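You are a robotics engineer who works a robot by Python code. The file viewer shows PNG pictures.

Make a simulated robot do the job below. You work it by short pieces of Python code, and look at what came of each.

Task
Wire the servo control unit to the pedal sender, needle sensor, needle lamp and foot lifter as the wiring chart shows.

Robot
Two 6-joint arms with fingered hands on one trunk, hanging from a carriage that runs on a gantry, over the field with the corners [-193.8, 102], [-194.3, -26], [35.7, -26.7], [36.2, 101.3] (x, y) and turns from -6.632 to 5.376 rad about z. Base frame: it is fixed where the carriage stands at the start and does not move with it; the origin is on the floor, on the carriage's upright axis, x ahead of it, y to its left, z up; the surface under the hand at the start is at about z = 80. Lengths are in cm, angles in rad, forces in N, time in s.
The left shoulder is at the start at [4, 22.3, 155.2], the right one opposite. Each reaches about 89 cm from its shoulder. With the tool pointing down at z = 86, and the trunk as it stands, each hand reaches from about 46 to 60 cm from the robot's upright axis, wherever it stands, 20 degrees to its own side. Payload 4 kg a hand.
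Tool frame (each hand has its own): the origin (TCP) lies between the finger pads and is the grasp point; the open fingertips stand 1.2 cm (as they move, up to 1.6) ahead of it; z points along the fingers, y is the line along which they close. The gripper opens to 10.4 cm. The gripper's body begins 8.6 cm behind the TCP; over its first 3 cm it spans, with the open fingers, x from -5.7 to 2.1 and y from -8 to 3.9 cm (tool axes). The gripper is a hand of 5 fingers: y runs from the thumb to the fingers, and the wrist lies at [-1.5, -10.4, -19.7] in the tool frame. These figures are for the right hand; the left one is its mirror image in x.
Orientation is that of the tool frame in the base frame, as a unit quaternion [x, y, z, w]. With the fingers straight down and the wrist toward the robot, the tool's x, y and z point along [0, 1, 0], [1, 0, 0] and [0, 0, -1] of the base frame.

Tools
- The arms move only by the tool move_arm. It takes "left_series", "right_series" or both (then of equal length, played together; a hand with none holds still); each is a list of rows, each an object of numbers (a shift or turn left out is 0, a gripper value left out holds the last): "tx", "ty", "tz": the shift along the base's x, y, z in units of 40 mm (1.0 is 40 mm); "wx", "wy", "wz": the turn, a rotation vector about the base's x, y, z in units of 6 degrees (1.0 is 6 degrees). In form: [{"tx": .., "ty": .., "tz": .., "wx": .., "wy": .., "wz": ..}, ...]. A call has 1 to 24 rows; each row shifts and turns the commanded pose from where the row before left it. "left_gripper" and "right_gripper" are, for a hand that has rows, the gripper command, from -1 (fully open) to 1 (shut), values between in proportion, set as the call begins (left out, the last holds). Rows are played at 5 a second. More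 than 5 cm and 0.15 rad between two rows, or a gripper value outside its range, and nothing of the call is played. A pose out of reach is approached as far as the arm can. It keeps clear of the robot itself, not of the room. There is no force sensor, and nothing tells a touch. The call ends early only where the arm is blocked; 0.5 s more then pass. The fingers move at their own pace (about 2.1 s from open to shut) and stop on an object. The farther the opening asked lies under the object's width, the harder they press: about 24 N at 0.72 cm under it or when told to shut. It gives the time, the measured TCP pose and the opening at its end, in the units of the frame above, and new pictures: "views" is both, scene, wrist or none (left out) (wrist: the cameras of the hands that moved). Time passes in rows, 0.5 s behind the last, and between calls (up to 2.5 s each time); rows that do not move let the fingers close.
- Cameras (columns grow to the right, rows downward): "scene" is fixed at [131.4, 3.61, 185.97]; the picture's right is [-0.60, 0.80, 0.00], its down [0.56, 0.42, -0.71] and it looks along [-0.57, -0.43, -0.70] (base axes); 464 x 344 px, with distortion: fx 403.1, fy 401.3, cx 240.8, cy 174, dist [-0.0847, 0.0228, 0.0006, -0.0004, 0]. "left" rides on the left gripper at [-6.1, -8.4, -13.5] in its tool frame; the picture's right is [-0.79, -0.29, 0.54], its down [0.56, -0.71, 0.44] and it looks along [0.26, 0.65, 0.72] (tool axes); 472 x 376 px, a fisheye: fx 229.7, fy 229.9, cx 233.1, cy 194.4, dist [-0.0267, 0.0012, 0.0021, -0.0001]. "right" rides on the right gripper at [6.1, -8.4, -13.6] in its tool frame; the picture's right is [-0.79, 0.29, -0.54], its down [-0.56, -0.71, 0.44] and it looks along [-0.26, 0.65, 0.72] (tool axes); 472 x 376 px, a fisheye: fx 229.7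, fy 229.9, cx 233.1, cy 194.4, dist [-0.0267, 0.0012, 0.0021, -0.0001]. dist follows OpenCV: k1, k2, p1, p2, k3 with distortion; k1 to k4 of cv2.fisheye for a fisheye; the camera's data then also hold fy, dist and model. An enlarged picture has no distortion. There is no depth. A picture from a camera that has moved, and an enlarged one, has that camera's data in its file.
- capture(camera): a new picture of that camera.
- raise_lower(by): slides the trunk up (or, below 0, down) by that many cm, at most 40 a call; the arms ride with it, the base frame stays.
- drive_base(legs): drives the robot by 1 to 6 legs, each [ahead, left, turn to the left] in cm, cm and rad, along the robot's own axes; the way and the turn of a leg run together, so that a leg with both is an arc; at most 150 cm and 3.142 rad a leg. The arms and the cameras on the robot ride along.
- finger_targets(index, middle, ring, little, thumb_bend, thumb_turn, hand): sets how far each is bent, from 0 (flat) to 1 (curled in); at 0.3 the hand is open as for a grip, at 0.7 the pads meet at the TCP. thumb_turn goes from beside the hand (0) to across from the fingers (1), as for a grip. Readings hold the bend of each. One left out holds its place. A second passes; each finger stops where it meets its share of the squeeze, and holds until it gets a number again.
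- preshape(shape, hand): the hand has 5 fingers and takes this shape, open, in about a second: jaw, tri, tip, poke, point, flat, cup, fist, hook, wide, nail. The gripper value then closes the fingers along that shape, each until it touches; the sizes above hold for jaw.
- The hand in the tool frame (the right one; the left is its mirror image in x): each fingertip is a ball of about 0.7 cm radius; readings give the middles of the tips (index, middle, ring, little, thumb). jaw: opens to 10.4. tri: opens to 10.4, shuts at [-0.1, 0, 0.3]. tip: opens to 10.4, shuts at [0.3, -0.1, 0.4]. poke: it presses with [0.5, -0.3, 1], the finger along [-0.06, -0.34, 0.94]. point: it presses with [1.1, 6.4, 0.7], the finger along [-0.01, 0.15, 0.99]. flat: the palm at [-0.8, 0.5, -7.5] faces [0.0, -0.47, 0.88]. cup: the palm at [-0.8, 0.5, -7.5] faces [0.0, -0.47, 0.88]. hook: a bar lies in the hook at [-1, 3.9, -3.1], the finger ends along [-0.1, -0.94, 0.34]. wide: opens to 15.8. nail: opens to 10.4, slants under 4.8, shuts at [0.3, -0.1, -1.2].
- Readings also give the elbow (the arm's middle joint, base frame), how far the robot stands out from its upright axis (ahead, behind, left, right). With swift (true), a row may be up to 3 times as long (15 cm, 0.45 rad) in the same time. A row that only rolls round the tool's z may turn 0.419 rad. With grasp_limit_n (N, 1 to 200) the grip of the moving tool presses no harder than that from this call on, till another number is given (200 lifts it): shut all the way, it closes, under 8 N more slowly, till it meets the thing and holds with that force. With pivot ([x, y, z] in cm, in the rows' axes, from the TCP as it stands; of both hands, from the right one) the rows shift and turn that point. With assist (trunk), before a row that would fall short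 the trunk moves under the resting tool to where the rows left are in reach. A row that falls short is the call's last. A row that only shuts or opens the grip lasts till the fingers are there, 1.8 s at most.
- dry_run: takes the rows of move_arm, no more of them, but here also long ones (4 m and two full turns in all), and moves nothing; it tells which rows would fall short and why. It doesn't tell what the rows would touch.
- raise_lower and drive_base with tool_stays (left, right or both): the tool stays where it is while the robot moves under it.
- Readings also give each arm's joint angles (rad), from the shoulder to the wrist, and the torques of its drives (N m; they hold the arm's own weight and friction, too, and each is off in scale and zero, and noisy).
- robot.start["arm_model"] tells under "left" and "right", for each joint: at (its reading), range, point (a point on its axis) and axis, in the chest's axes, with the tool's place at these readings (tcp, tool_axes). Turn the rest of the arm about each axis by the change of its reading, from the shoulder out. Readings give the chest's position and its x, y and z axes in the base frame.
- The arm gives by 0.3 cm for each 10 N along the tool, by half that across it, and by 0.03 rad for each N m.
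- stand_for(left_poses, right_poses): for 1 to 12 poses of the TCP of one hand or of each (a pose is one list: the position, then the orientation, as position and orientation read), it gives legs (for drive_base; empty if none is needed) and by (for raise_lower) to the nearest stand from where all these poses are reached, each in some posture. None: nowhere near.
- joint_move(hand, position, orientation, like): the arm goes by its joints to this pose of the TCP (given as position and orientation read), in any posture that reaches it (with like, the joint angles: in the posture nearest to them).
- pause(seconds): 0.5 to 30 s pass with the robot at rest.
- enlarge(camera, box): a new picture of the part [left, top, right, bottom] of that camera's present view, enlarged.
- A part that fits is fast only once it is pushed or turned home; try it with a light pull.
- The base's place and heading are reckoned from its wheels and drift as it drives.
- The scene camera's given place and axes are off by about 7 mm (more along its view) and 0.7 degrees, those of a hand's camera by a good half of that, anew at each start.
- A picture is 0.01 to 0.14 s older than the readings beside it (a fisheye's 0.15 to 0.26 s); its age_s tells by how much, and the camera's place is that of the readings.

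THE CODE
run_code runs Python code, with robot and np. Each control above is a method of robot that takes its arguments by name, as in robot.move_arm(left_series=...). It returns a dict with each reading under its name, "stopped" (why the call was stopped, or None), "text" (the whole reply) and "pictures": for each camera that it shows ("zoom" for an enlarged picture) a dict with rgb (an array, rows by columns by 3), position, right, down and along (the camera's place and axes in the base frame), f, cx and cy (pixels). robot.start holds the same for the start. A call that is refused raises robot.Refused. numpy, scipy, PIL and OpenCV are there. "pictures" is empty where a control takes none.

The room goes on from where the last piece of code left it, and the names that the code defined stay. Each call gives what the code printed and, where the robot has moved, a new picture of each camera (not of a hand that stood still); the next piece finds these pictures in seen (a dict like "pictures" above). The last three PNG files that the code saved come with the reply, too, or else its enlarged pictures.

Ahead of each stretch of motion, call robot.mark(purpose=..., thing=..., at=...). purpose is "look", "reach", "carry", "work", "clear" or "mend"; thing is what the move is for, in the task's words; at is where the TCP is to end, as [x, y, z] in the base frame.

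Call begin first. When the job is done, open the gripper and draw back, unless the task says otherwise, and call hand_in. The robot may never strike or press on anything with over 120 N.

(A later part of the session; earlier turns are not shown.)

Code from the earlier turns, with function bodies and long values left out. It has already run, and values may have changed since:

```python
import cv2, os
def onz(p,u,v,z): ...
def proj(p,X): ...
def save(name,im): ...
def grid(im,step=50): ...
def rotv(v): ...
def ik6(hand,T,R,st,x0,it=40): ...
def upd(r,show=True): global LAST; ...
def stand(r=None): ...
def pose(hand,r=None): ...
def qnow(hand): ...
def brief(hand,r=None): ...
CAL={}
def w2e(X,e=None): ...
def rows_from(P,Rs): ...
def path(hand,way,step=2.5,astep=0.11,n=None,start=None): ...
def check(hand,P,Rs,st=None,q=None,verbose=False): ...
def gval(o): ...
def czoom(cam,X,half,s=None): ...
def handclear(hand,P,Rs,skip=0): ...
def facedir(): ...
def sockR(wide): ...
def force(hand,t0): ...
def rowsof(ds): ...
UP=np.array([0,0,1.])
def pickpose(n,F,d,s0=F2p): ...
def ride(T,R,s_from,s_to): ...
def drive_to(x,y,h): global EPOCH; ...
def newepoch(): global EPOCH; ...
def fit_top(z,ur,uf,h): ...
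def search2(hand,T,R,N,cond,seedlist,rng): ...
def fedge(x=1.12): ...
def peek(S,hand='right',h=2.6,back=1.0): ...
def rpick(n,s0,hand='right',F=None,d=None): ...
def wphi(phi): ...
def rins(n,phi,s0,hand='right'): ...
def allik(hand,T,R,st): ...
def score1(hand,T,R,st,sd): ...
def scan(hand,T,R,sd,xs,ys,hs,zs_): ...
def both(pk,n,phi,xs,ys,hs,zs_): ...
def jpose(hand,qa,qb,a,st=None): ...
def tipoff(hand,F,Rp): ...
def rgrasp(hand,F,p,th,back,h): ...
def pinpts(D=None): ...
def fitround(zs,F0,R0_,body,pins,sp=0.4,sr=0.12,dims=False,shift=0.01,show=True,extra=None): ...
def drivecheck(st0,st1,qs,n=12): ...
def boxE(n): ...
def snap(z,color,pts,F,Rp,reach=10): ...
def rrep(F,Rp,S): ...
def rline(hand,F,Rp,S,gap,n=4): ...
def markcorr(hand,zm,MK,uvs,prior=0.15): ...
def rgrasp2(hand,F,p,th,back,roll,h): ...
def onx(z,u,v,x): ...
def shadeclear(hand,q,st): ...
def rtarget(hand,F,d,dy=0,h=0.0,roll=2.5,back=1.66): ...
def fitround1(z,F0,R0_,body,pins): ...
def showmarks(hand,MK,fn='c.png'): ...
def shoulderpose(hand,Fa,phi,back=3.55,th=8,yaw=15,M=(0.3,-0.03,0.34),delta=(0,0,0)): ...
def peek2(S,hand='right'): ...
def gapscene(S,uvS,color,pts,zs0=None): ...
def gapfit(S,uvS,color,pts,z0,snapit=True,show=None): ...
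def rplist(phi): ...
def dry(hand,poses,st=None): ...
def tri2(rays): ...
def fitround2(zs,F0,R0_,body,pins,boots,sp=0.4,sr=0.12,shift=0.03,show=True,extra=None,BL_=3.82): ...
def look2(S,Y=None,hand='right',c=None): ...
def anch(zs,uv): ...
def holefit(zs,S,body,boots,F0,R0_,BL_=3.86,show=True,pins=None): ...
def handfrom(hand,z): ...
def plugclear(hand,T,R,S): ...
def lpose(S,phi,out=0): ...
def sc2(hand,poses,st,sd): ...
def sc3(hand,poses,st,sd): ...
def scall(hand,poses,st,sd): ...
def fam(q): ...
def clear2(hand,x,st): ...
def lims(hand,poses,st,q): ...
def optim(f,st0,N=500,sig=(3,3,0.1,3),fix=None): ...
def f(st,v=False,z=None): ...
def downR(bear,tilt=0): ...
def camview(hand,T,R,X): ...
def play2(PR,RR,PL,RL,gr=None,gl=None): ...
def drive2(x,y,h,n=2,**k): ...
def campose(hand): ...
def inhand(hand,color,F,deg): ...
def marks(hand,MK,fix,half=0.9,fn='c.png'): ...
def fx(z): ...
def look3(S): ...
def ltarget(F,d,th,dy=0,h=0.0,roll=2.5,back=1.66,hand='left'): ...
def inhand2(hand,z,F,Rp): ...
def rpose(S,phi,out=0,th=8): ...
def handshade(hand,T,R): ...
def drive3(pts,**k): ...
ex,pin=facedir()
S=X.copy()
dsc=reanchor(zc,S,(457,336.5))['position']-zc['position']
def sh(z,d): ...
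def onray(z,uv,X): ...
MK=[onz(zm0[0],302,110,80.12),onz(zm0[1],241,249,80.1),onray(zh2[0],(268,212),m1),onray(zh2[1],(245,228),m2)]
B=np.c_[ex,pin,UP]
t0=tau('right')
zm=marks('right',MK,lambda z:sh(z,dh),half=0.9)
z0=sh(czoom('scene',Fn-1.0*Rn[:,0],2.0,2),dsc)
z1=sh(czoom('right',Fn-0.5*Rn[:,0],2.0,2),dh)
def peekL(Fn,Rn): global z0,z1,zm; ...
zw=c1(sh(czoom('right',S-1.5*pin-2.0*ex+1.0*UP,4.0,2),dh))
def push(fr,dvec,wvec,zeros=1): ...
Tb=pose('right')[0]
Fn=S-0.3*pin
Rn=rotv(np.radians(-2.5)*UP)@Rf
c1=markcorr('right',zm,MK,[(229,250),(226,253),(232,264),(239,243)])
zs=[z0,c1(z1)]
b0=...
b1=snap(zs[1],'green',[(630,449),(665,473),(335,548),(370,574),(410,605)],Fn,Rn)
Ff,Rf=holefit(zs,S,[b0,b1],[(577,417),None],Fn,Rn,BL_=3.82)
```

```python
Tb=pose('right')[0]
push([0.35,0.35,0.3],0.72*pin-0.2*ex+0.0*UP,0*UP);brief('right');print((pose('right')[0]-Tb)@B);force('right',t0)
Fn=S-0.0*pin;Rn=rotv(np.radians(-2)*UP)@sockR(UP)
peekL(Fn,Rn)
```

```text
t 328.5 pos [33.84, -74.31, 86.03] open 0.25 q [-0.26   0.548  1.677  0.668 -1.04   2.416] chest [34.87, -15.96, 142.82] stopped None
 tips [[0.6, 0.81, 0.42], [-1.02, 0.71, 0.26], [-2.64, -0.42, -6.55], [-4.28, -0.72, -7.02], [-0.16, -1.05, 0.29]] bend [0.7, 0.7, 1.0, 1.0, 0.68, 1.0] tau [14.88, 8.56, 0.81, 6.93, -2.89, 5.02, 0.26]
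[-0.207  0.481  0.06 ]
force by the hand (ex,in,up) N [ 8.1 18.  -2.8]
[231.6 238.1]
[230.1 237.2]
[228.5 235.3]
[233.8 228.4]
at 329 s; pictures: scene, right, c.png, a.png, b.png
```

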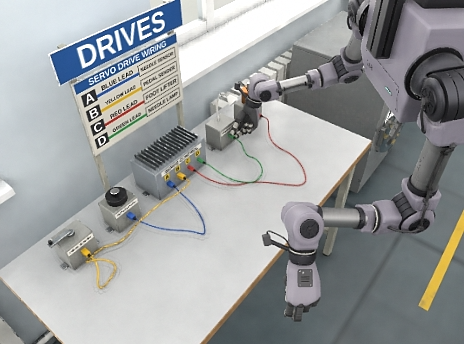

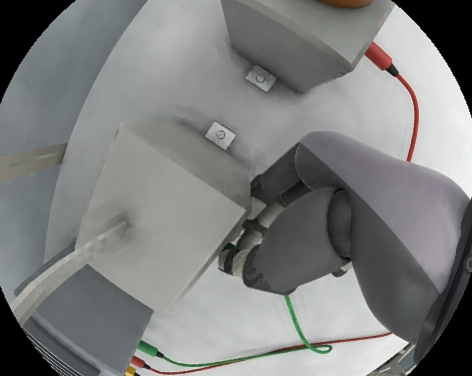

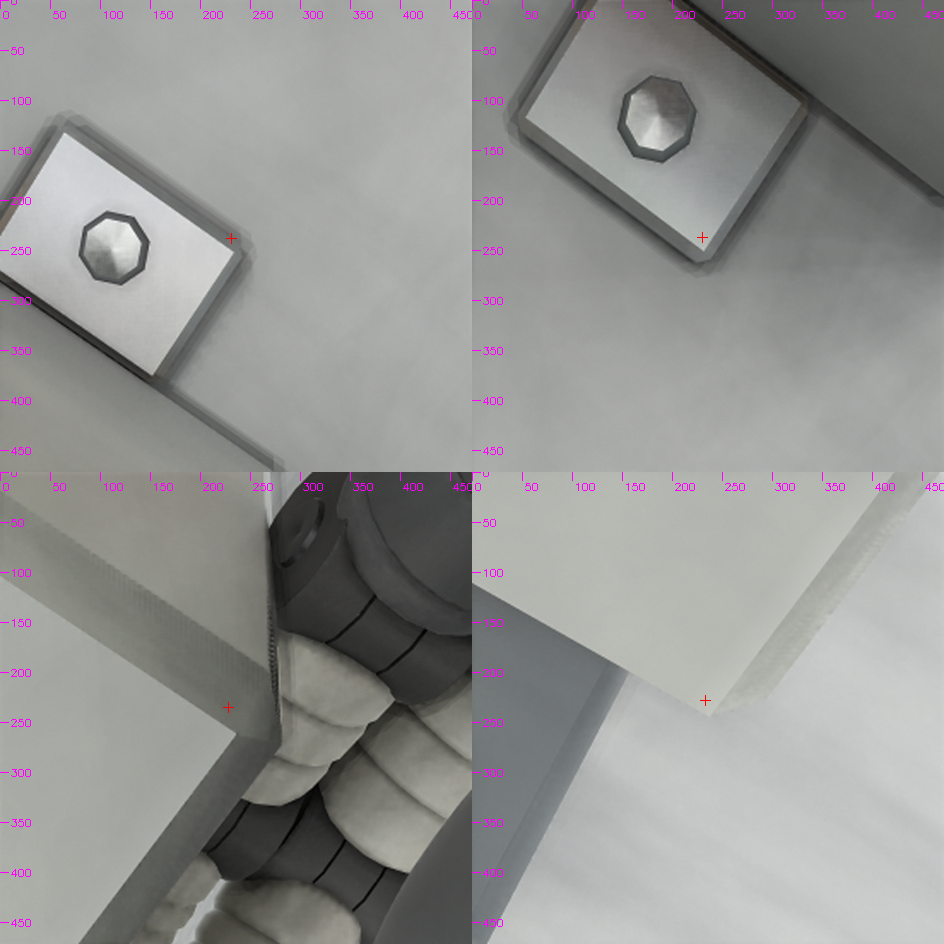

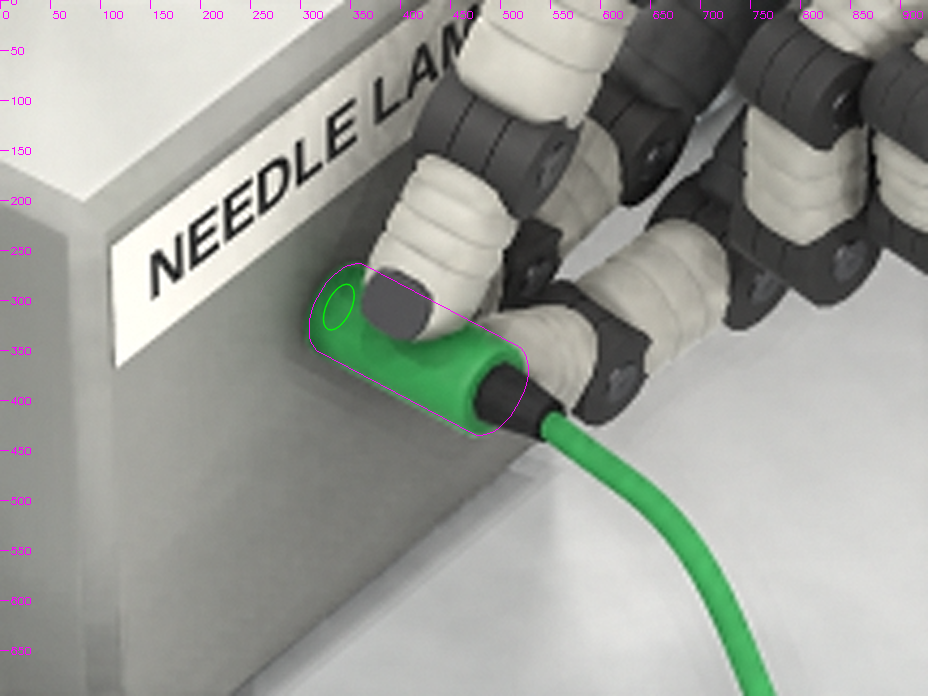

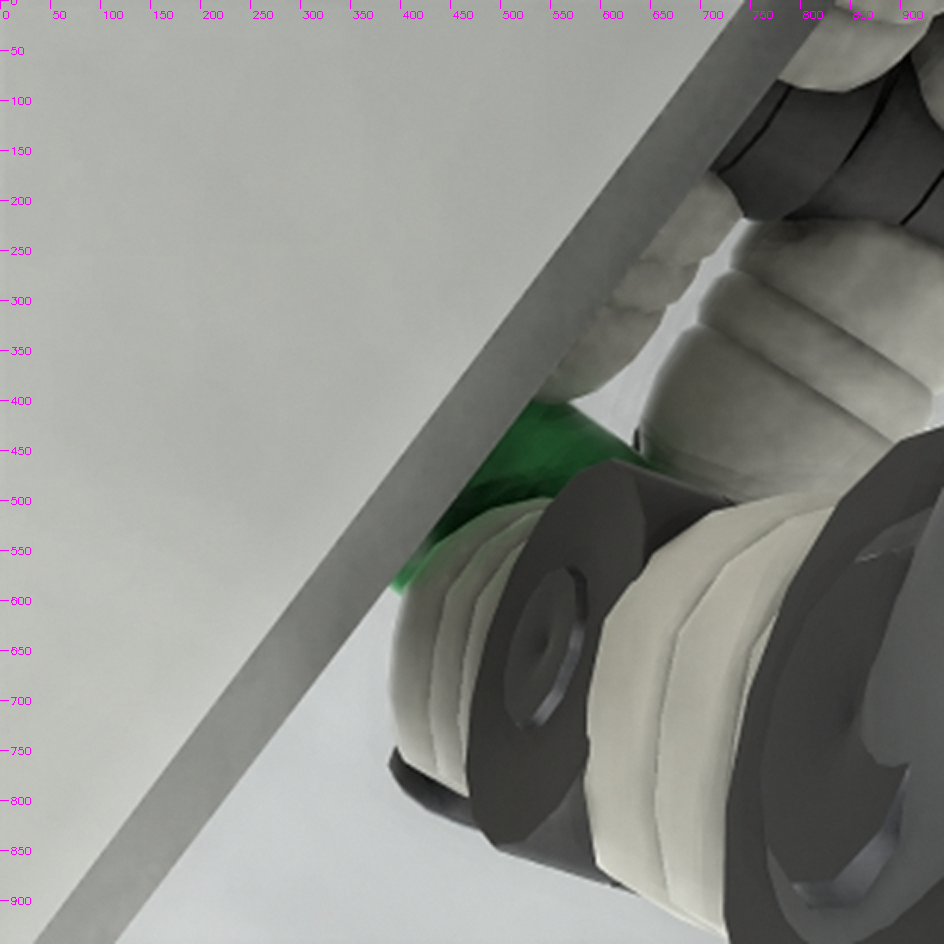

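```python
c1=markcorr('right',zm,MK,[(234,251),(232,251),(237,262),(237,244)])
zs=[z0,c1(z1)]
b0=snap(zs[0],'green',[(330,358),(360,374),(400,396),(440,418),(465,431),(310,325),(318,295),(335,270),(352,264),(490,335),(508,345)],Fn,Rn,reach=7)
b1=snap(zs[1],'green',[(590,418),(615,437)],Fn,Rn)
Ff,Rf=holefit(zs,S,[b0,b1],[(551,426),None],Fn,Rn,BL_=3.82)
zq=sh(czoom('scene',S-0.8*pin,0.8,2),dsc);save('a.png',zq['rgb'])
```

```text
marks [-0.11 -0.1  -0.02] [ 0.11 -0.03  0.08] [0.002 0.01  0.024 0.014]
gap -0.01+-0.03 front [0.03 0.01 0.02] mid [ 0.11 -1.49  0.03] axis deg (ex,up) [-3.2 -0.4] sd [0.9 0.9] res [ 0  0  0  0  0  0  0  0  0  1  1  0 -1  0  0  0  0  0  0  0  0  0  0  0]
at 329 s; pictures: f0.png, f1.png, a.png
```

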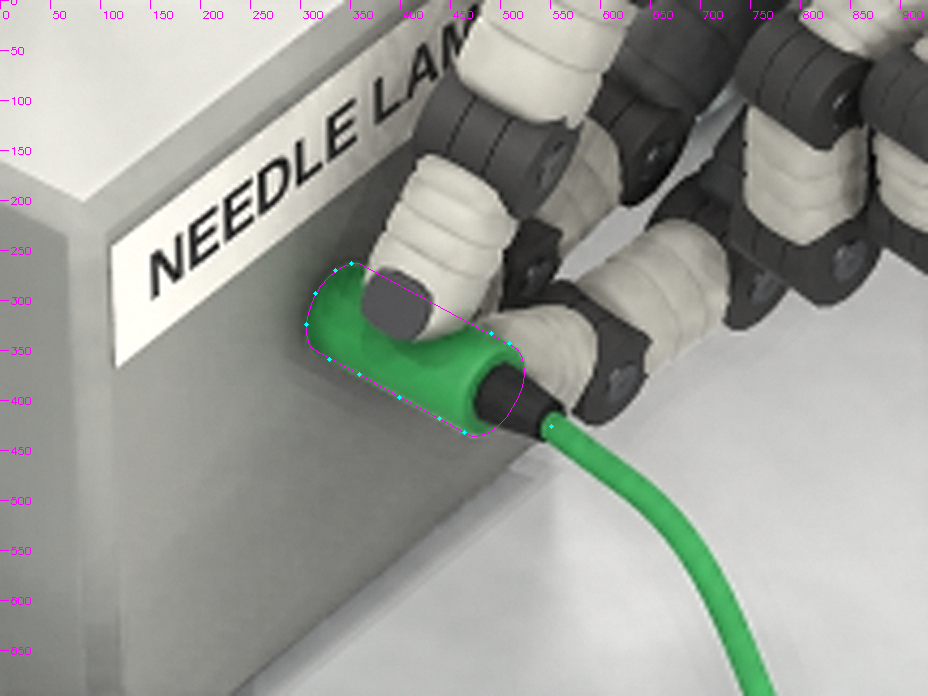

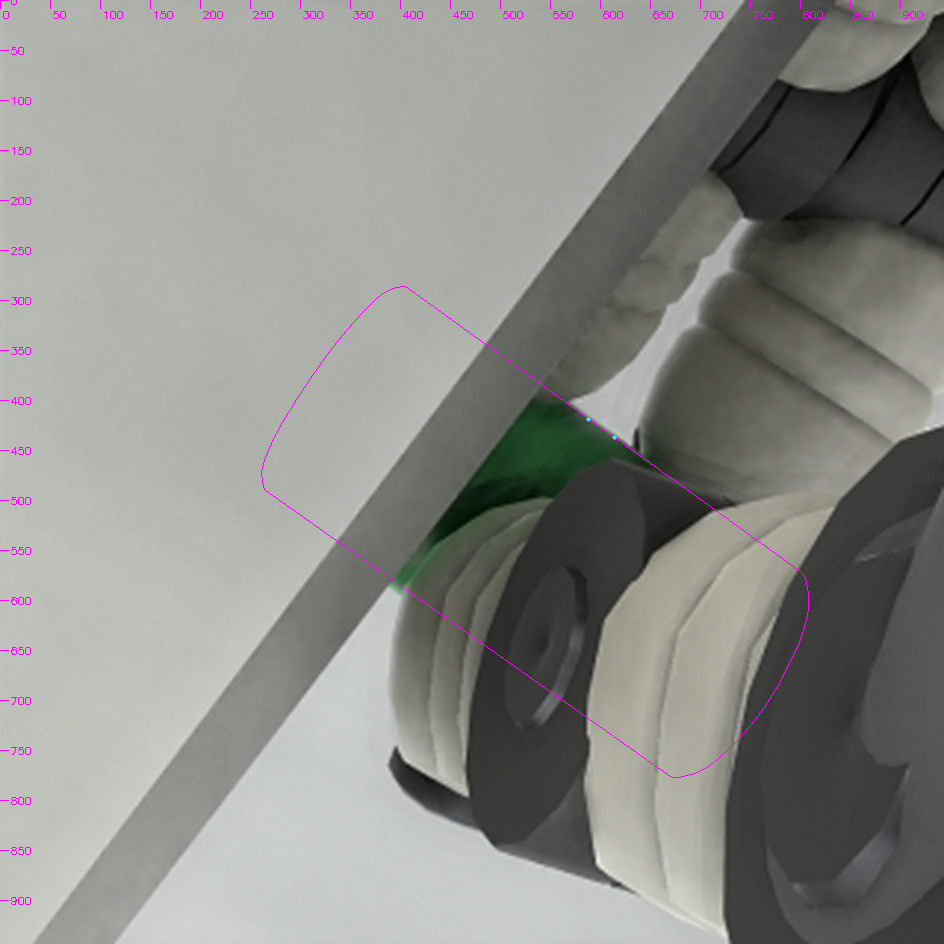

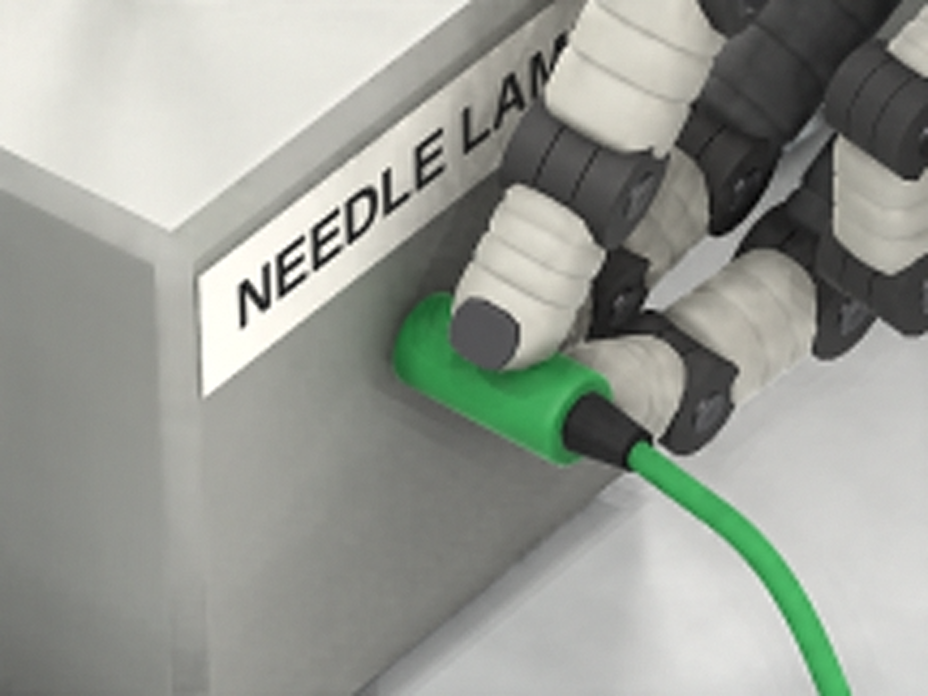

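```python
robot.mark(purpose='work',thing='light pull on the green plug in the needle lamp',at=[33.9,-74.1,85.9])
Tb=pose('right')[0];d=-0.2*ex-1.42*pin-0.72*UP
upd(robot.move_arm(right_series=rowsof([d*0.35,d*0.35,d*0.3,0*d]),right_gripper=1.0,grasp_limit_n=13));brief('right');print((pose('right')[0]-Tb)@B);force('right',t0)
peekL(Ff,Rf)
```

```text
t 329.8 pos [33.86, -74.11, 85.97] open 0.41 q [-0.283  0.536  1.693  0.644 -1.016  2.417] chest [34.88, -16.17, 142.9] stopped None
 tips [[0.61, 0.91, 0.39], [-1.02, 0.71, 0.26], [-2.76, -0.56, -6.1], [-4.14, -0.88, -6.62], [0.08, -1.12, 0.43]] bend [0.7, 0.7, 0.99, 0.99, 0.69, 1.0] tau [5.0, 4.36, 0.89, 5.63, -0.27, 0.32, -0.18]
[ 0.019 -0.2   -0.06 ]
force by the hand (ex,in,up) N [-0.6 -3.8  2.4]
[229.3 239.7]
[228.7 239.4]
[224.4 236.2]
[235.2 225.6]
at 330 s; pictures: scene, left, c.png, a.png, b.png
```

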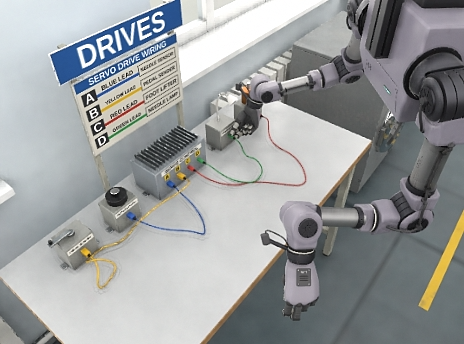

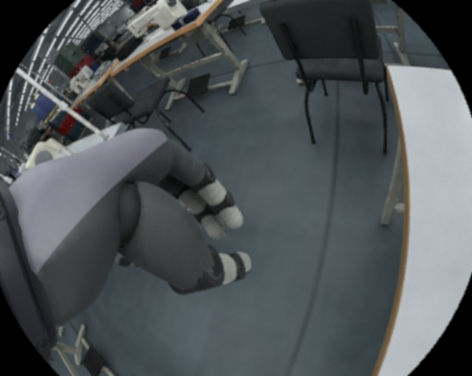

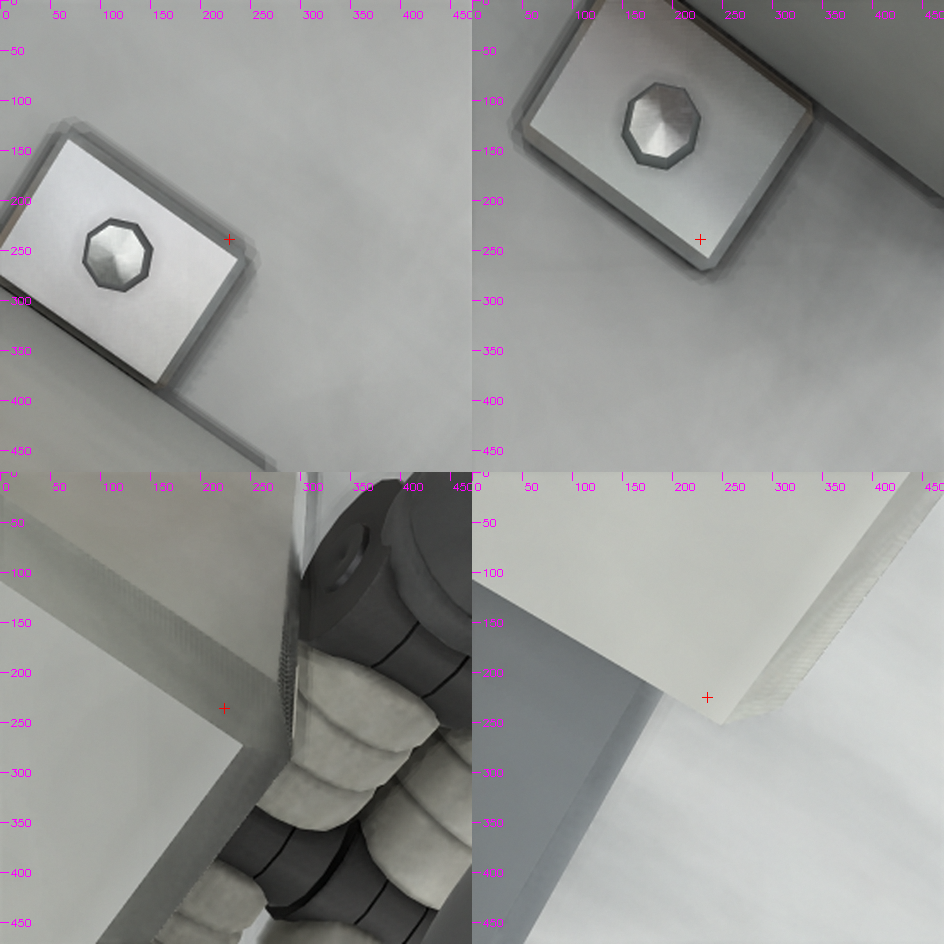

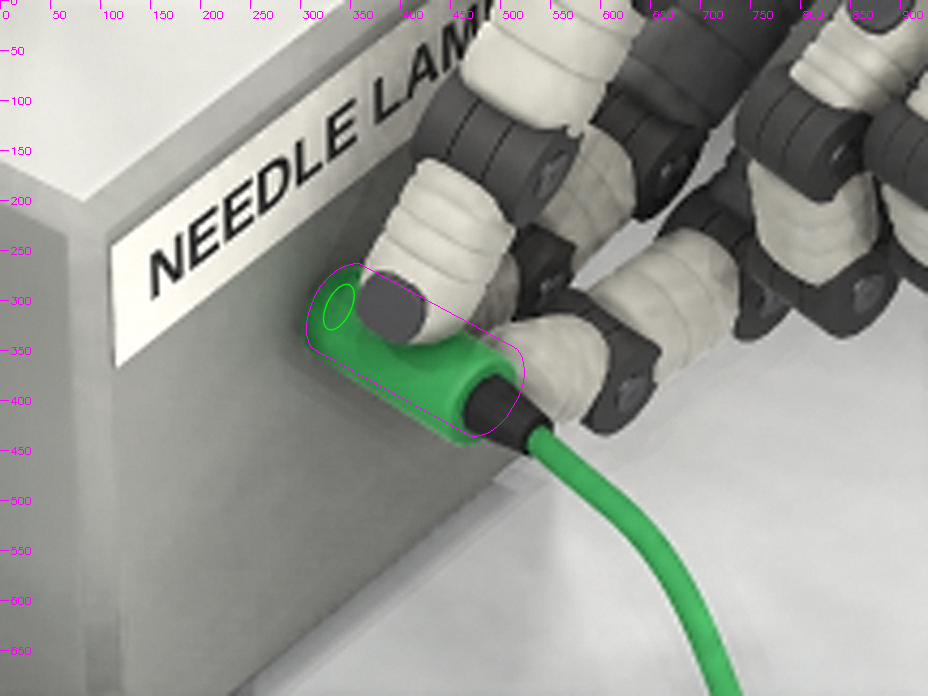

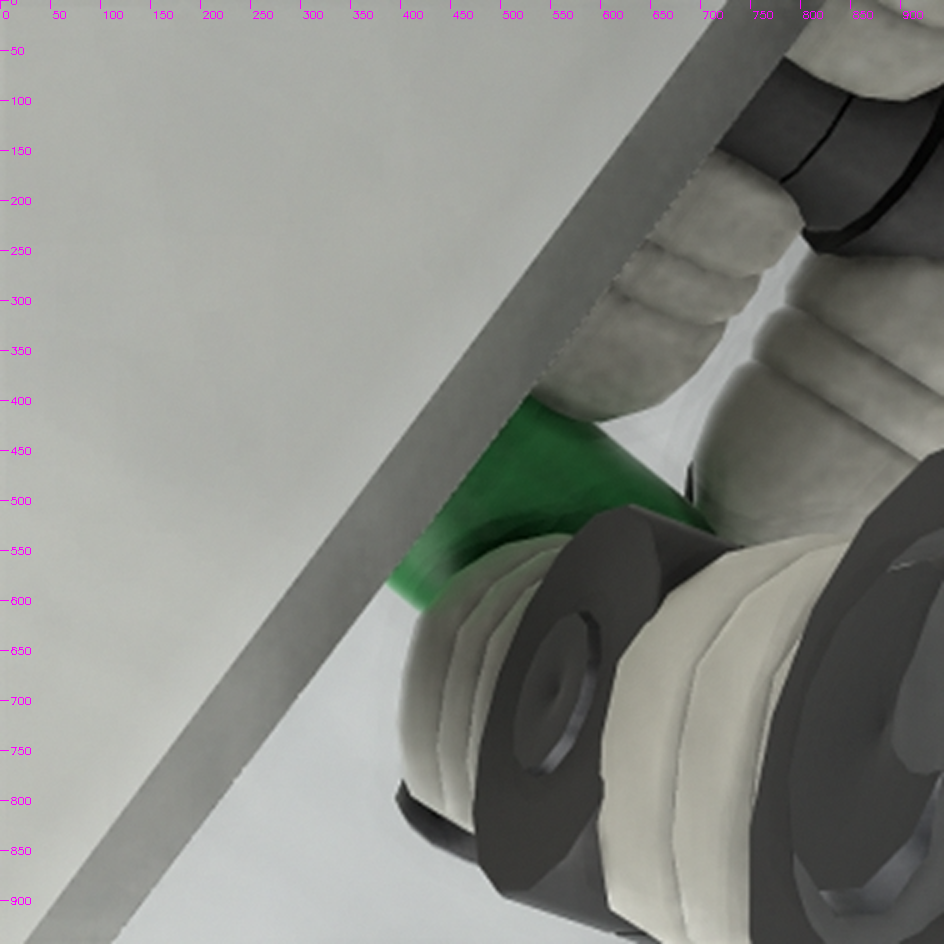

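```python
c1=markcorr('right',zm,MK,[(238,259),(237,258),(243,274),(248,254)])
zs=[z0,c1(z1)]
b0=snap(zs[0],'green',[(330,362),(360,381),(400,406),(430,425),(452,438),(308,325),(317,295),(335,270),(352,265),(483,346),(500,357)],Fn,Rn,reach=7)
b1=snap(zs[1],'green',[(620,440),(665,475),(397,593),(412,605)],Fn,Rn)
Ff2,Rf2=holefit(zs,S,[b0,b1],[(537,440),None],Fn,Rn,BL_=3.82)
```

```text
marks [-0.11 -0.2  -0.06] [ 0.09 -0.04 -0.  ] [0.008 0.013 0.017 0.008]
gap -0.01+-0.03 front [0.06 0.01 0.02] mid [ 0.22 -1.48 -0.02] axis deg (ex,up) [-6.   1.6] sd [0.7 0.6] res [ 0  0  0  0  0 -1  0  0  0  1  1  1 -1  1  0  1  1  0 -1  1  1 -1  0  0  0  0]
at 330 s; pictures: f0.png, f1.png
```

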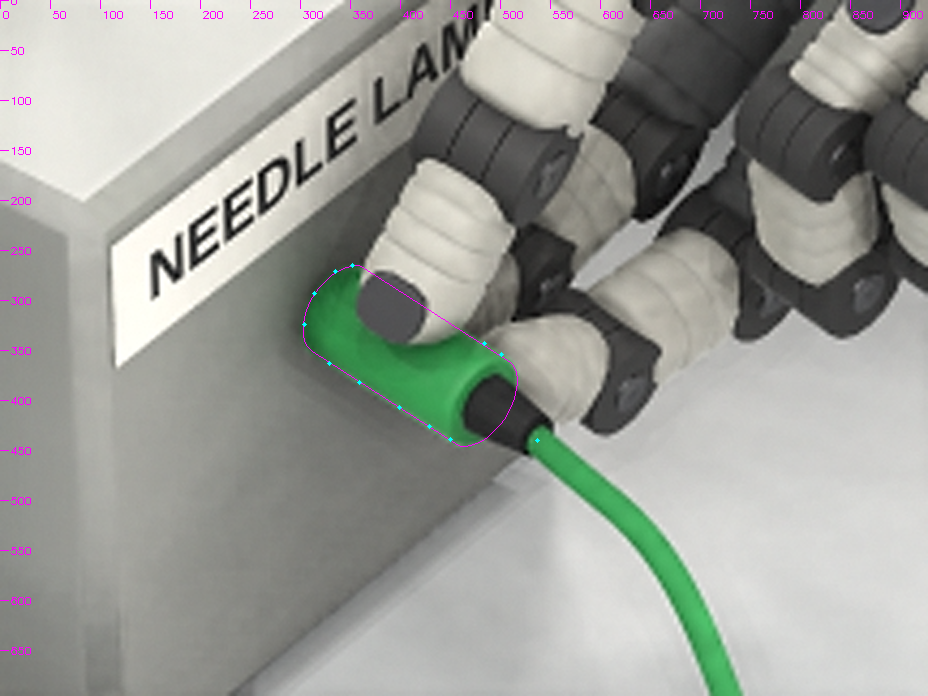

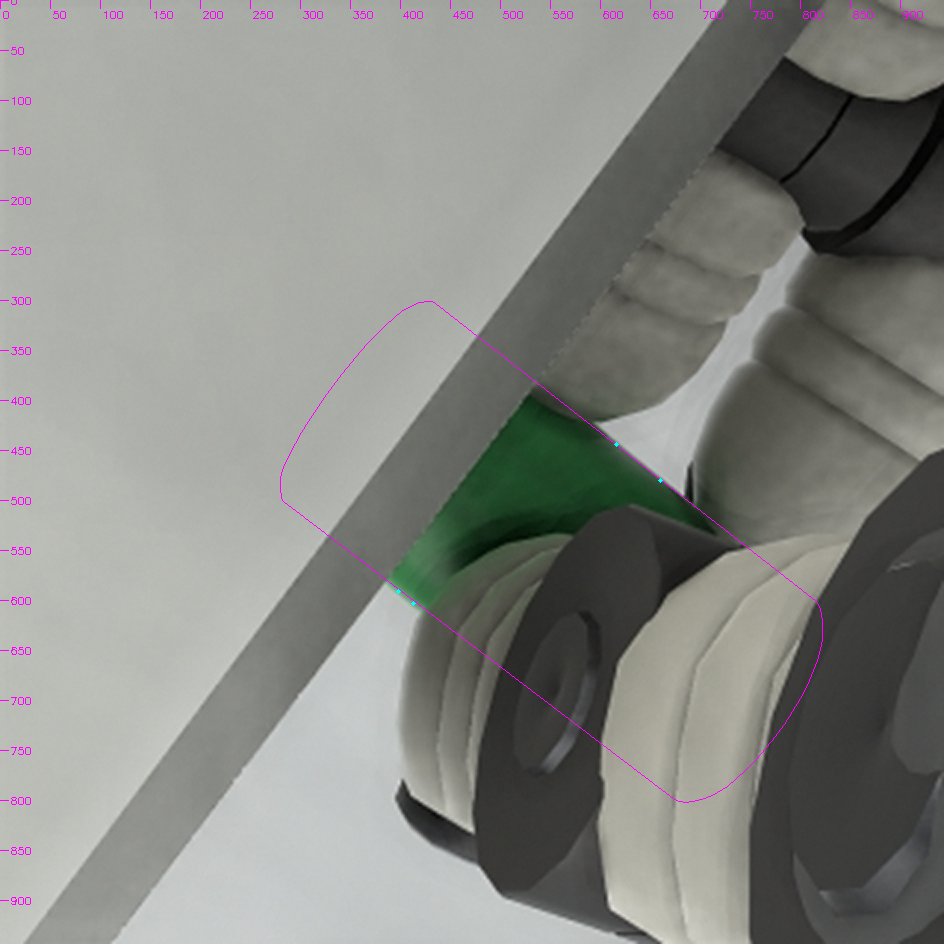

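```python
T,R=pose('right');wz=R[:,2]
way=[(T-0.9*wz-0.35*pin,R),(T-2.6*wz-1.6*pin,R),(T+[-2.6,7,5.0],R),(T+[-1.5,16,11],R)]
P,Rs=path('right',way,step=2.0);qe=check('right',P,Rs,verbose=True)
q=qnow('right');o=[]
for a,b in zip(P,Rs):q,_=ik6('right',a,b,stand(),q);o.append((shadeclear('right',q,stand())[0],handshade('right',a,b)))
print(o);print(handclear('right',P,Rs));print(robot.dry_run(right_series=rows_from(P,Rs))['text'][:40])
```

```text
[ 33.9 -74.1  86. ] [-0.281  0.535  1.692  0.642 -1.019  2.418] 8.5 (np.float64(2.90676264077542), 'shade', np.int64(15))
[ 33.1 -73.6  86.5] [-0.32   0.563  1.728  0.653 -1.006  2.443] 8.4 (np.float64(3.7891444355744186), 'shade', np.int64(17))
[ 32.1 -72.8  87. ] [-0.374  0.596  1.773  0.663 -0.985  2.476] 8.2 (np.float64(4.586689456672651), 'coil', np.int64(17))
[ 31.6 -71.7  87.7] [-0.424  0.616  1.827  0.654 -0.975  2.516] 8.2 (np.float64(5.580559198030143), 'coil', np.int64(17))
[ 31.4 -70.3  88.6] [-0.475  0.632  1.891  0.633 -0.974  2.565] 8.1 (np.float64(6.321272908401345), 'shade', np.int64(17))
[ 31.3 -68.9  89.7] [-0.53   0.649  1.962  0.607 -0.974  2.62 ] 7.9 (np.float64(7.1250333765831675), 'shade', np.int64(17))
[ 31.3 -67.3  90.8] [-0.584  0.663  2.032  0.575 -0.977  2.674] 7.6 (np.float64(8.03903463172231), 'shade', np.int64(17))
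[ 31.3 -65.8  91.9] [-0.633  0.67   2.097  0.541 -0.984  2.721] 7.2 (np.float64(9.031383663213418), 'shade', np.int64(17))
[ 31.4 -64.2  92.9] [-0.676  0.67   2.159  0.505 -0.996  2.762] 6.7 (np.float64(10.139960512922329), 'shade', np.int64(17))
[ 31.5 -62.8  93.9] [-0.714  0.662  2.216  0.468 -1.014  2.792] 6.2 (np.float64(11.307369223283622), 'shade', np.int64(17))
[ 31.7 -61.4  94.9] [-0.743  0.644  2.269  0.434 -1.039  2.809] 5.8 (np.float64(12.472346018469675), 'shade', np.int64(17))
[ 31.9 -60.1  95.7] [-0.765  0.617  2.315  0.403 -1.068  2.814] 5.4 (np.float64(13.577254174205745), 'shade', np.int64(17))
[ 32.1 -59.   96.4] [-0.779  0.584  2.354  0.377 -1.1    2.808] 5.1 (np.float64(14.568234013715589), 'shade', np.int64(17))
[ 32.4 -58.1  97. ] [-0.787  0.549  2.385  0.355 -1.131  2.795] 4.9 (np.float64(15.394742171579466), 'shade', np.int64(17))
rows 13 margin 0.13 sv 4.9 clear 2.9 shade max dq 0.07 end q [-0.787  0.549  2.385  0.355 -1.131  2.795]
[(4.0, 4.3), (4.8, 4.5), (6.0, 5.1), (6.8, 5.3), (7.3, 5.5), (7.7, 5.9), (8.3, 6.2), (9.2, 6.8), (10.1, 7.6), (11.1, 8.7), (12.2, 9.8), (13.2, 10.8), (14.1, 11.8), (14.8, 12.7)]
[(-0.3, 'lampbox', 7), (0.4, 'lampbox', 7), (1.6, 'lampbox', 7), (2.8, 'lampbox', 7), (3.7, 'shade', 10), (3.5, 'shade', 9), (3.9, 'shade', 9), (4.9, 'shade', 9), (6.1, 'shade', 9), (7.5, 'shade', 9), (8.7, 'shade', 9), (9.9, 'shade', 9), (10.9, 'shade', 7), (11.5, 'shade', 7)]
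every row is in reach
right fingertips a
at 330 s; pictures: scene
```

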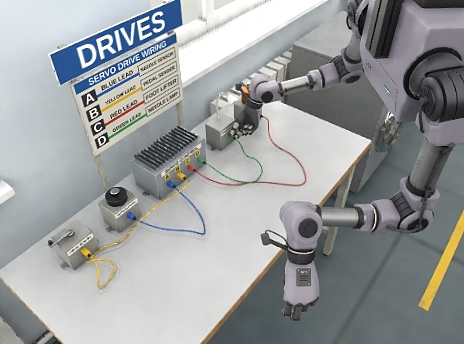

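```python
way=[(T-0.9*wz-0.35*pin,R),(T-2.6*wz-1.6*pin,R),(T+[-2.6,7,5.0],R),(T+[-2.0,13.5,9.5],R)]
P,Rs=path('right',way,step=2.0);qe=check('right',P,Rs);rows=rows_from(P,Rs)
robot.mark(purpose='clear',thing='green plug in the needle lamp',at=[float(x) for x in P[-1].round(1)])
upd(robot.move_arm(right_series=[dict(tx=0.)]*2+rows[:5],right_gripper=gval(2.3)));brief('right')
rest=rows[5:]+[dict(tx=0.)]*2
upd(robot.move_arm(right_series=rest,right_gripper=-1.0,left_series=[dict(tx=0.)]*len(rest),left_gripper=-1.0));brief('right');brief('left')
z0=sh(czoom('scene',S-2.0*pin,2.0,2),dsc);save('a.png',grid(z0['rgb']))
z1=czoom('right',S-1.5*pin,2.6,2);save('b.png',grid(z1['rgb']))
```

```text
rows 11 margin 0.18 sv 5.5 clear 2.9 shade max dq 0.07 end q [-0.757  0.631  2.3    0.415 -1.058  2.817]
t 332.7 pos [31.4, -68.35, 89.8] open 2.37 q [-0.539  0.642  1.977  0.597 -0.981  2.628] chest [34.91, -16.14, 142.89] stopped None
 tips [[0.72, 1.79, 0.45], [-0.98, 1.88, 0.39], [-2.58, -0.66, -5.61], [-4.13, -0.95, -6.15], [-0.03, -1.95, 0.34]] bend [0.62, 0.61, 0.95, 0.96, 0.61, 1.0] tau [2.99, 5.21, 0.9, 4.86, -0.87, 0.64, -0.16]
t 334.5 pos [31.84, -60.33, 95.19] open 9.67 q [-0.761  0.621  2.299  0.414 -1.056  2.806] chest [34.91, -16.12, 142.9] stopped None
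 tips [[1.15, 5.67, 0.38], [-0.97, 5.81, 0.31], [-2.58, -0.66, -5.61], [-4.13, -0.95, -6.15], [0.07, -5.92, 0.12]] bend [0.31, 0.3, 0.95, 0.96, 0.35, 0.98] tau [-0.74, 2.98, 0.76, 5.31, -0.99, 0.62, -0.15]
t 334.5 pos [86.52, -15.76, 94.78] open 9.59 q [-0.131  0.019  1.909 -0.55  -1.651  1.41 ] chest [34.91, -16.12, 142.9] stopped None
 tips [[-1.07, 5.6, 0.43], [0.98, 5.85, 0.43], [2.6, -0.66, -5.53], [4.19, -0.96, -6.15], [0.05, -5.93, 0.06]] bend [0.31, 0.3, 0.95, 0.96, 0.35, 0.98] tau [6.24, 2.22, -0.12, 6.98, -0.97, 0.18, 0.06]
at 335 s; pictures: scene, right, left, a.png, b.png
```

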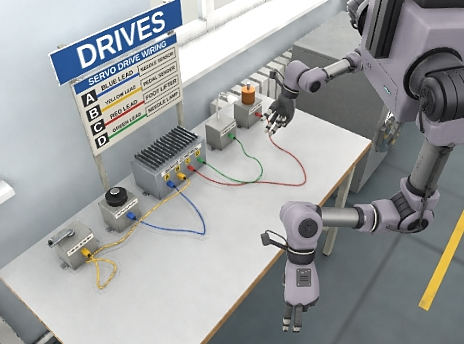

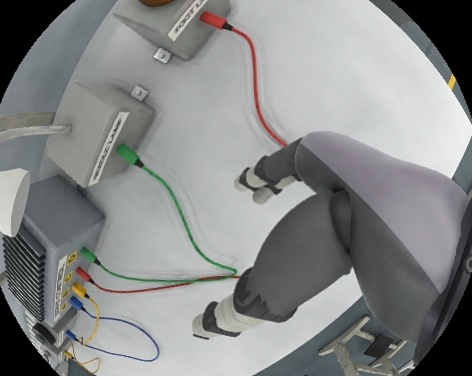

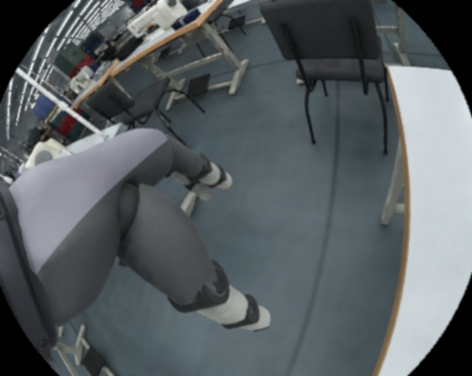

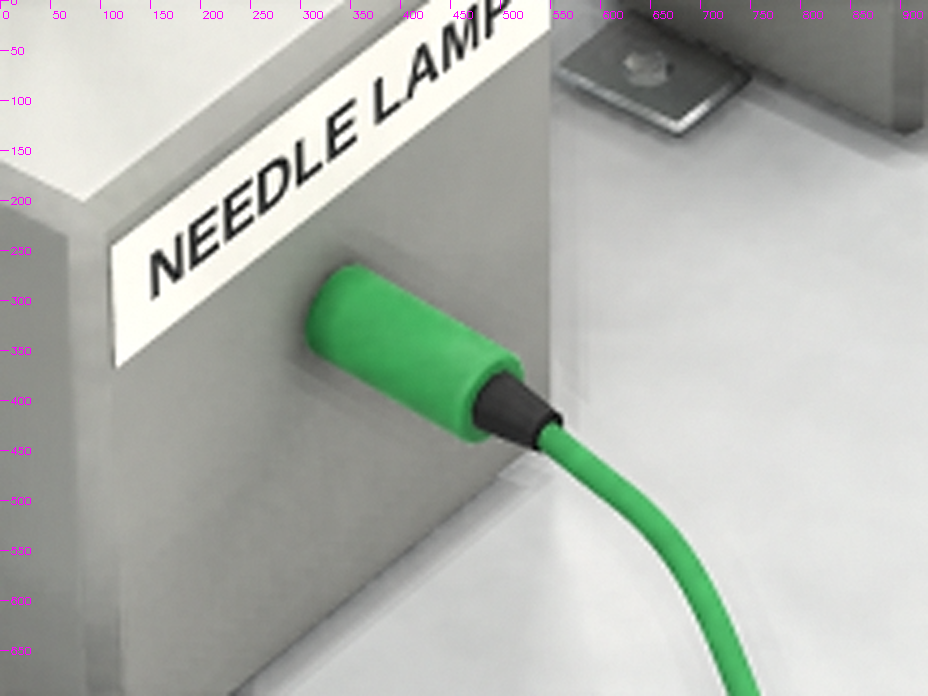

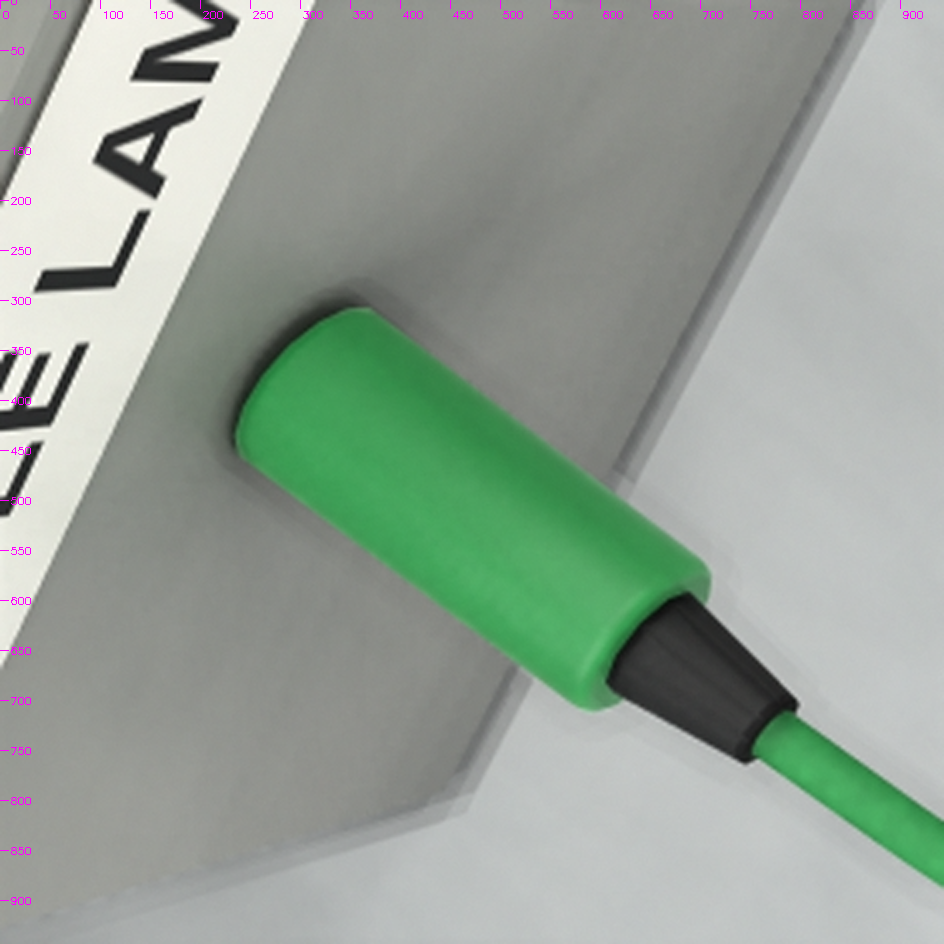

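```python
ims=[];ims2=[]
for n in['A','B','C','D','ns','ped','lift','lamp']:
    Sx=w2e(CAL['L'][n]);z=czoom('scene',Sx-1.2*pin,2.5);im=z['rgb'].copy();u=proj(z,Sx)[0]
    cv2.drawMarker(im,(int(round(u[0])),int(round(u[1]))),(255,255,255),0,9,1);cv2.putText(im,n,(8,335),0,1.0,(255,0,255),2);ims.append(im)
save('a.png',np.vstack([np.hstack(ims[0:2]),np.hstack(ims[2:4])]));save('b.png',np.vstack([np.hstack(ims[4:6]),np.hstack(ims[6:8])]))
for X,hf in((w2e(CAL['L']['D'])-1.2*pin,2.4),(w2e(CAL['L']['C'])-1.2*pin,2.4),((w2e(CAL['L']['A'])+w2e(CAL['L']['B']))/2-1.2*pin,3.0),(w2e(CAL['L']['lift'])-1.2*pin,2.4)):
    ims2.append(czoom('right',X,hf)['rgb'])
save('c.png',np.vstack([np.hstack(ims2[0:2]),np.hstack(ims2[2:4])]))
```

```text
at 340 s; pictures: a.png, b.png, c.png
```

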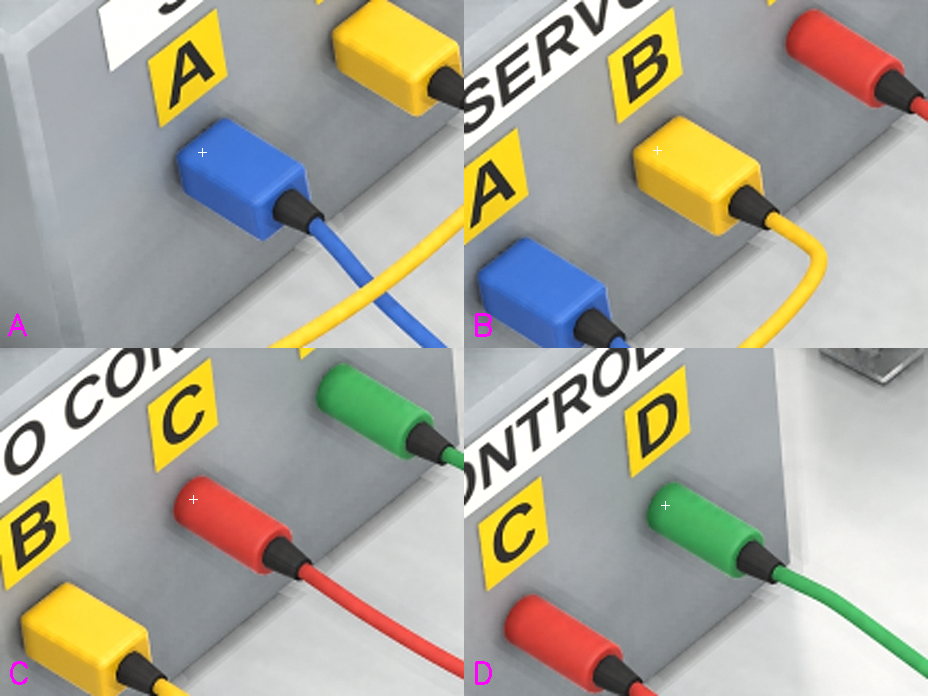

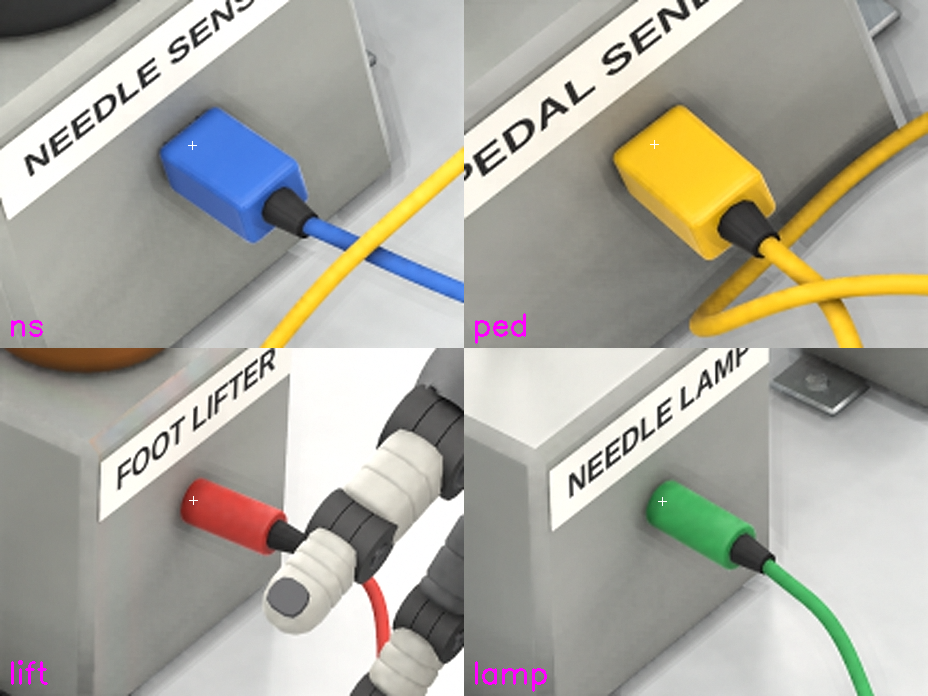

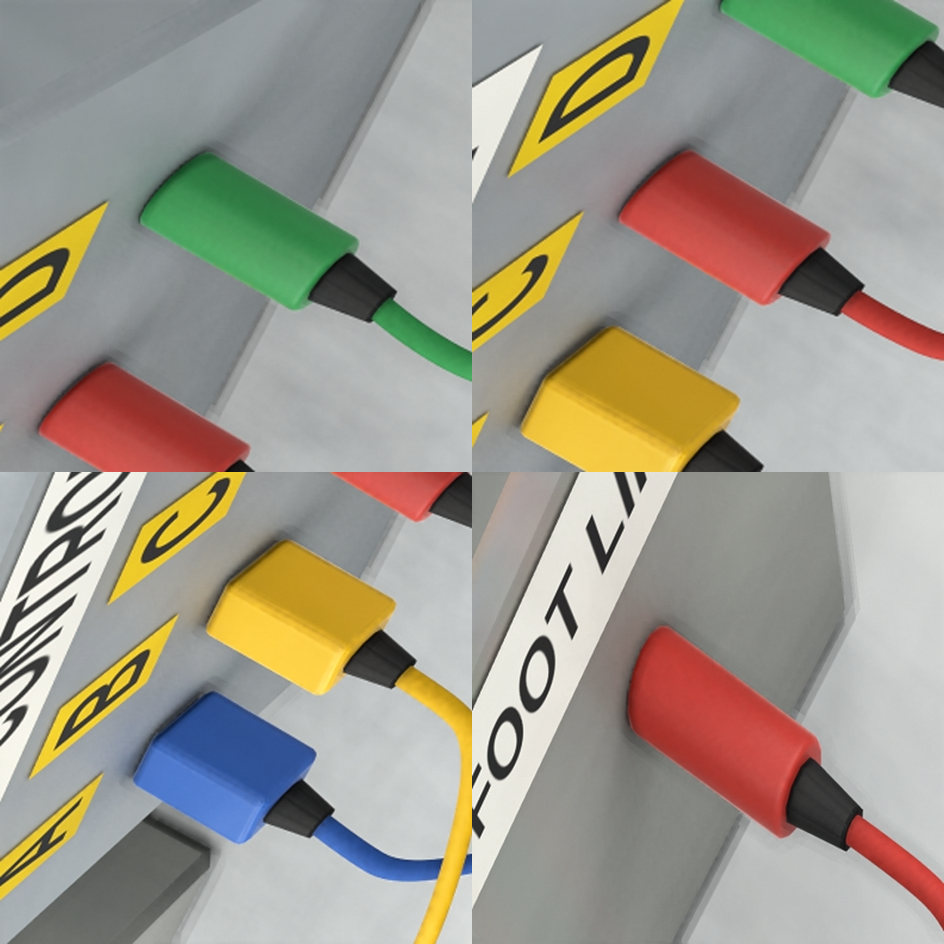

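Request:
hand_in()

```text
Handed in.
```

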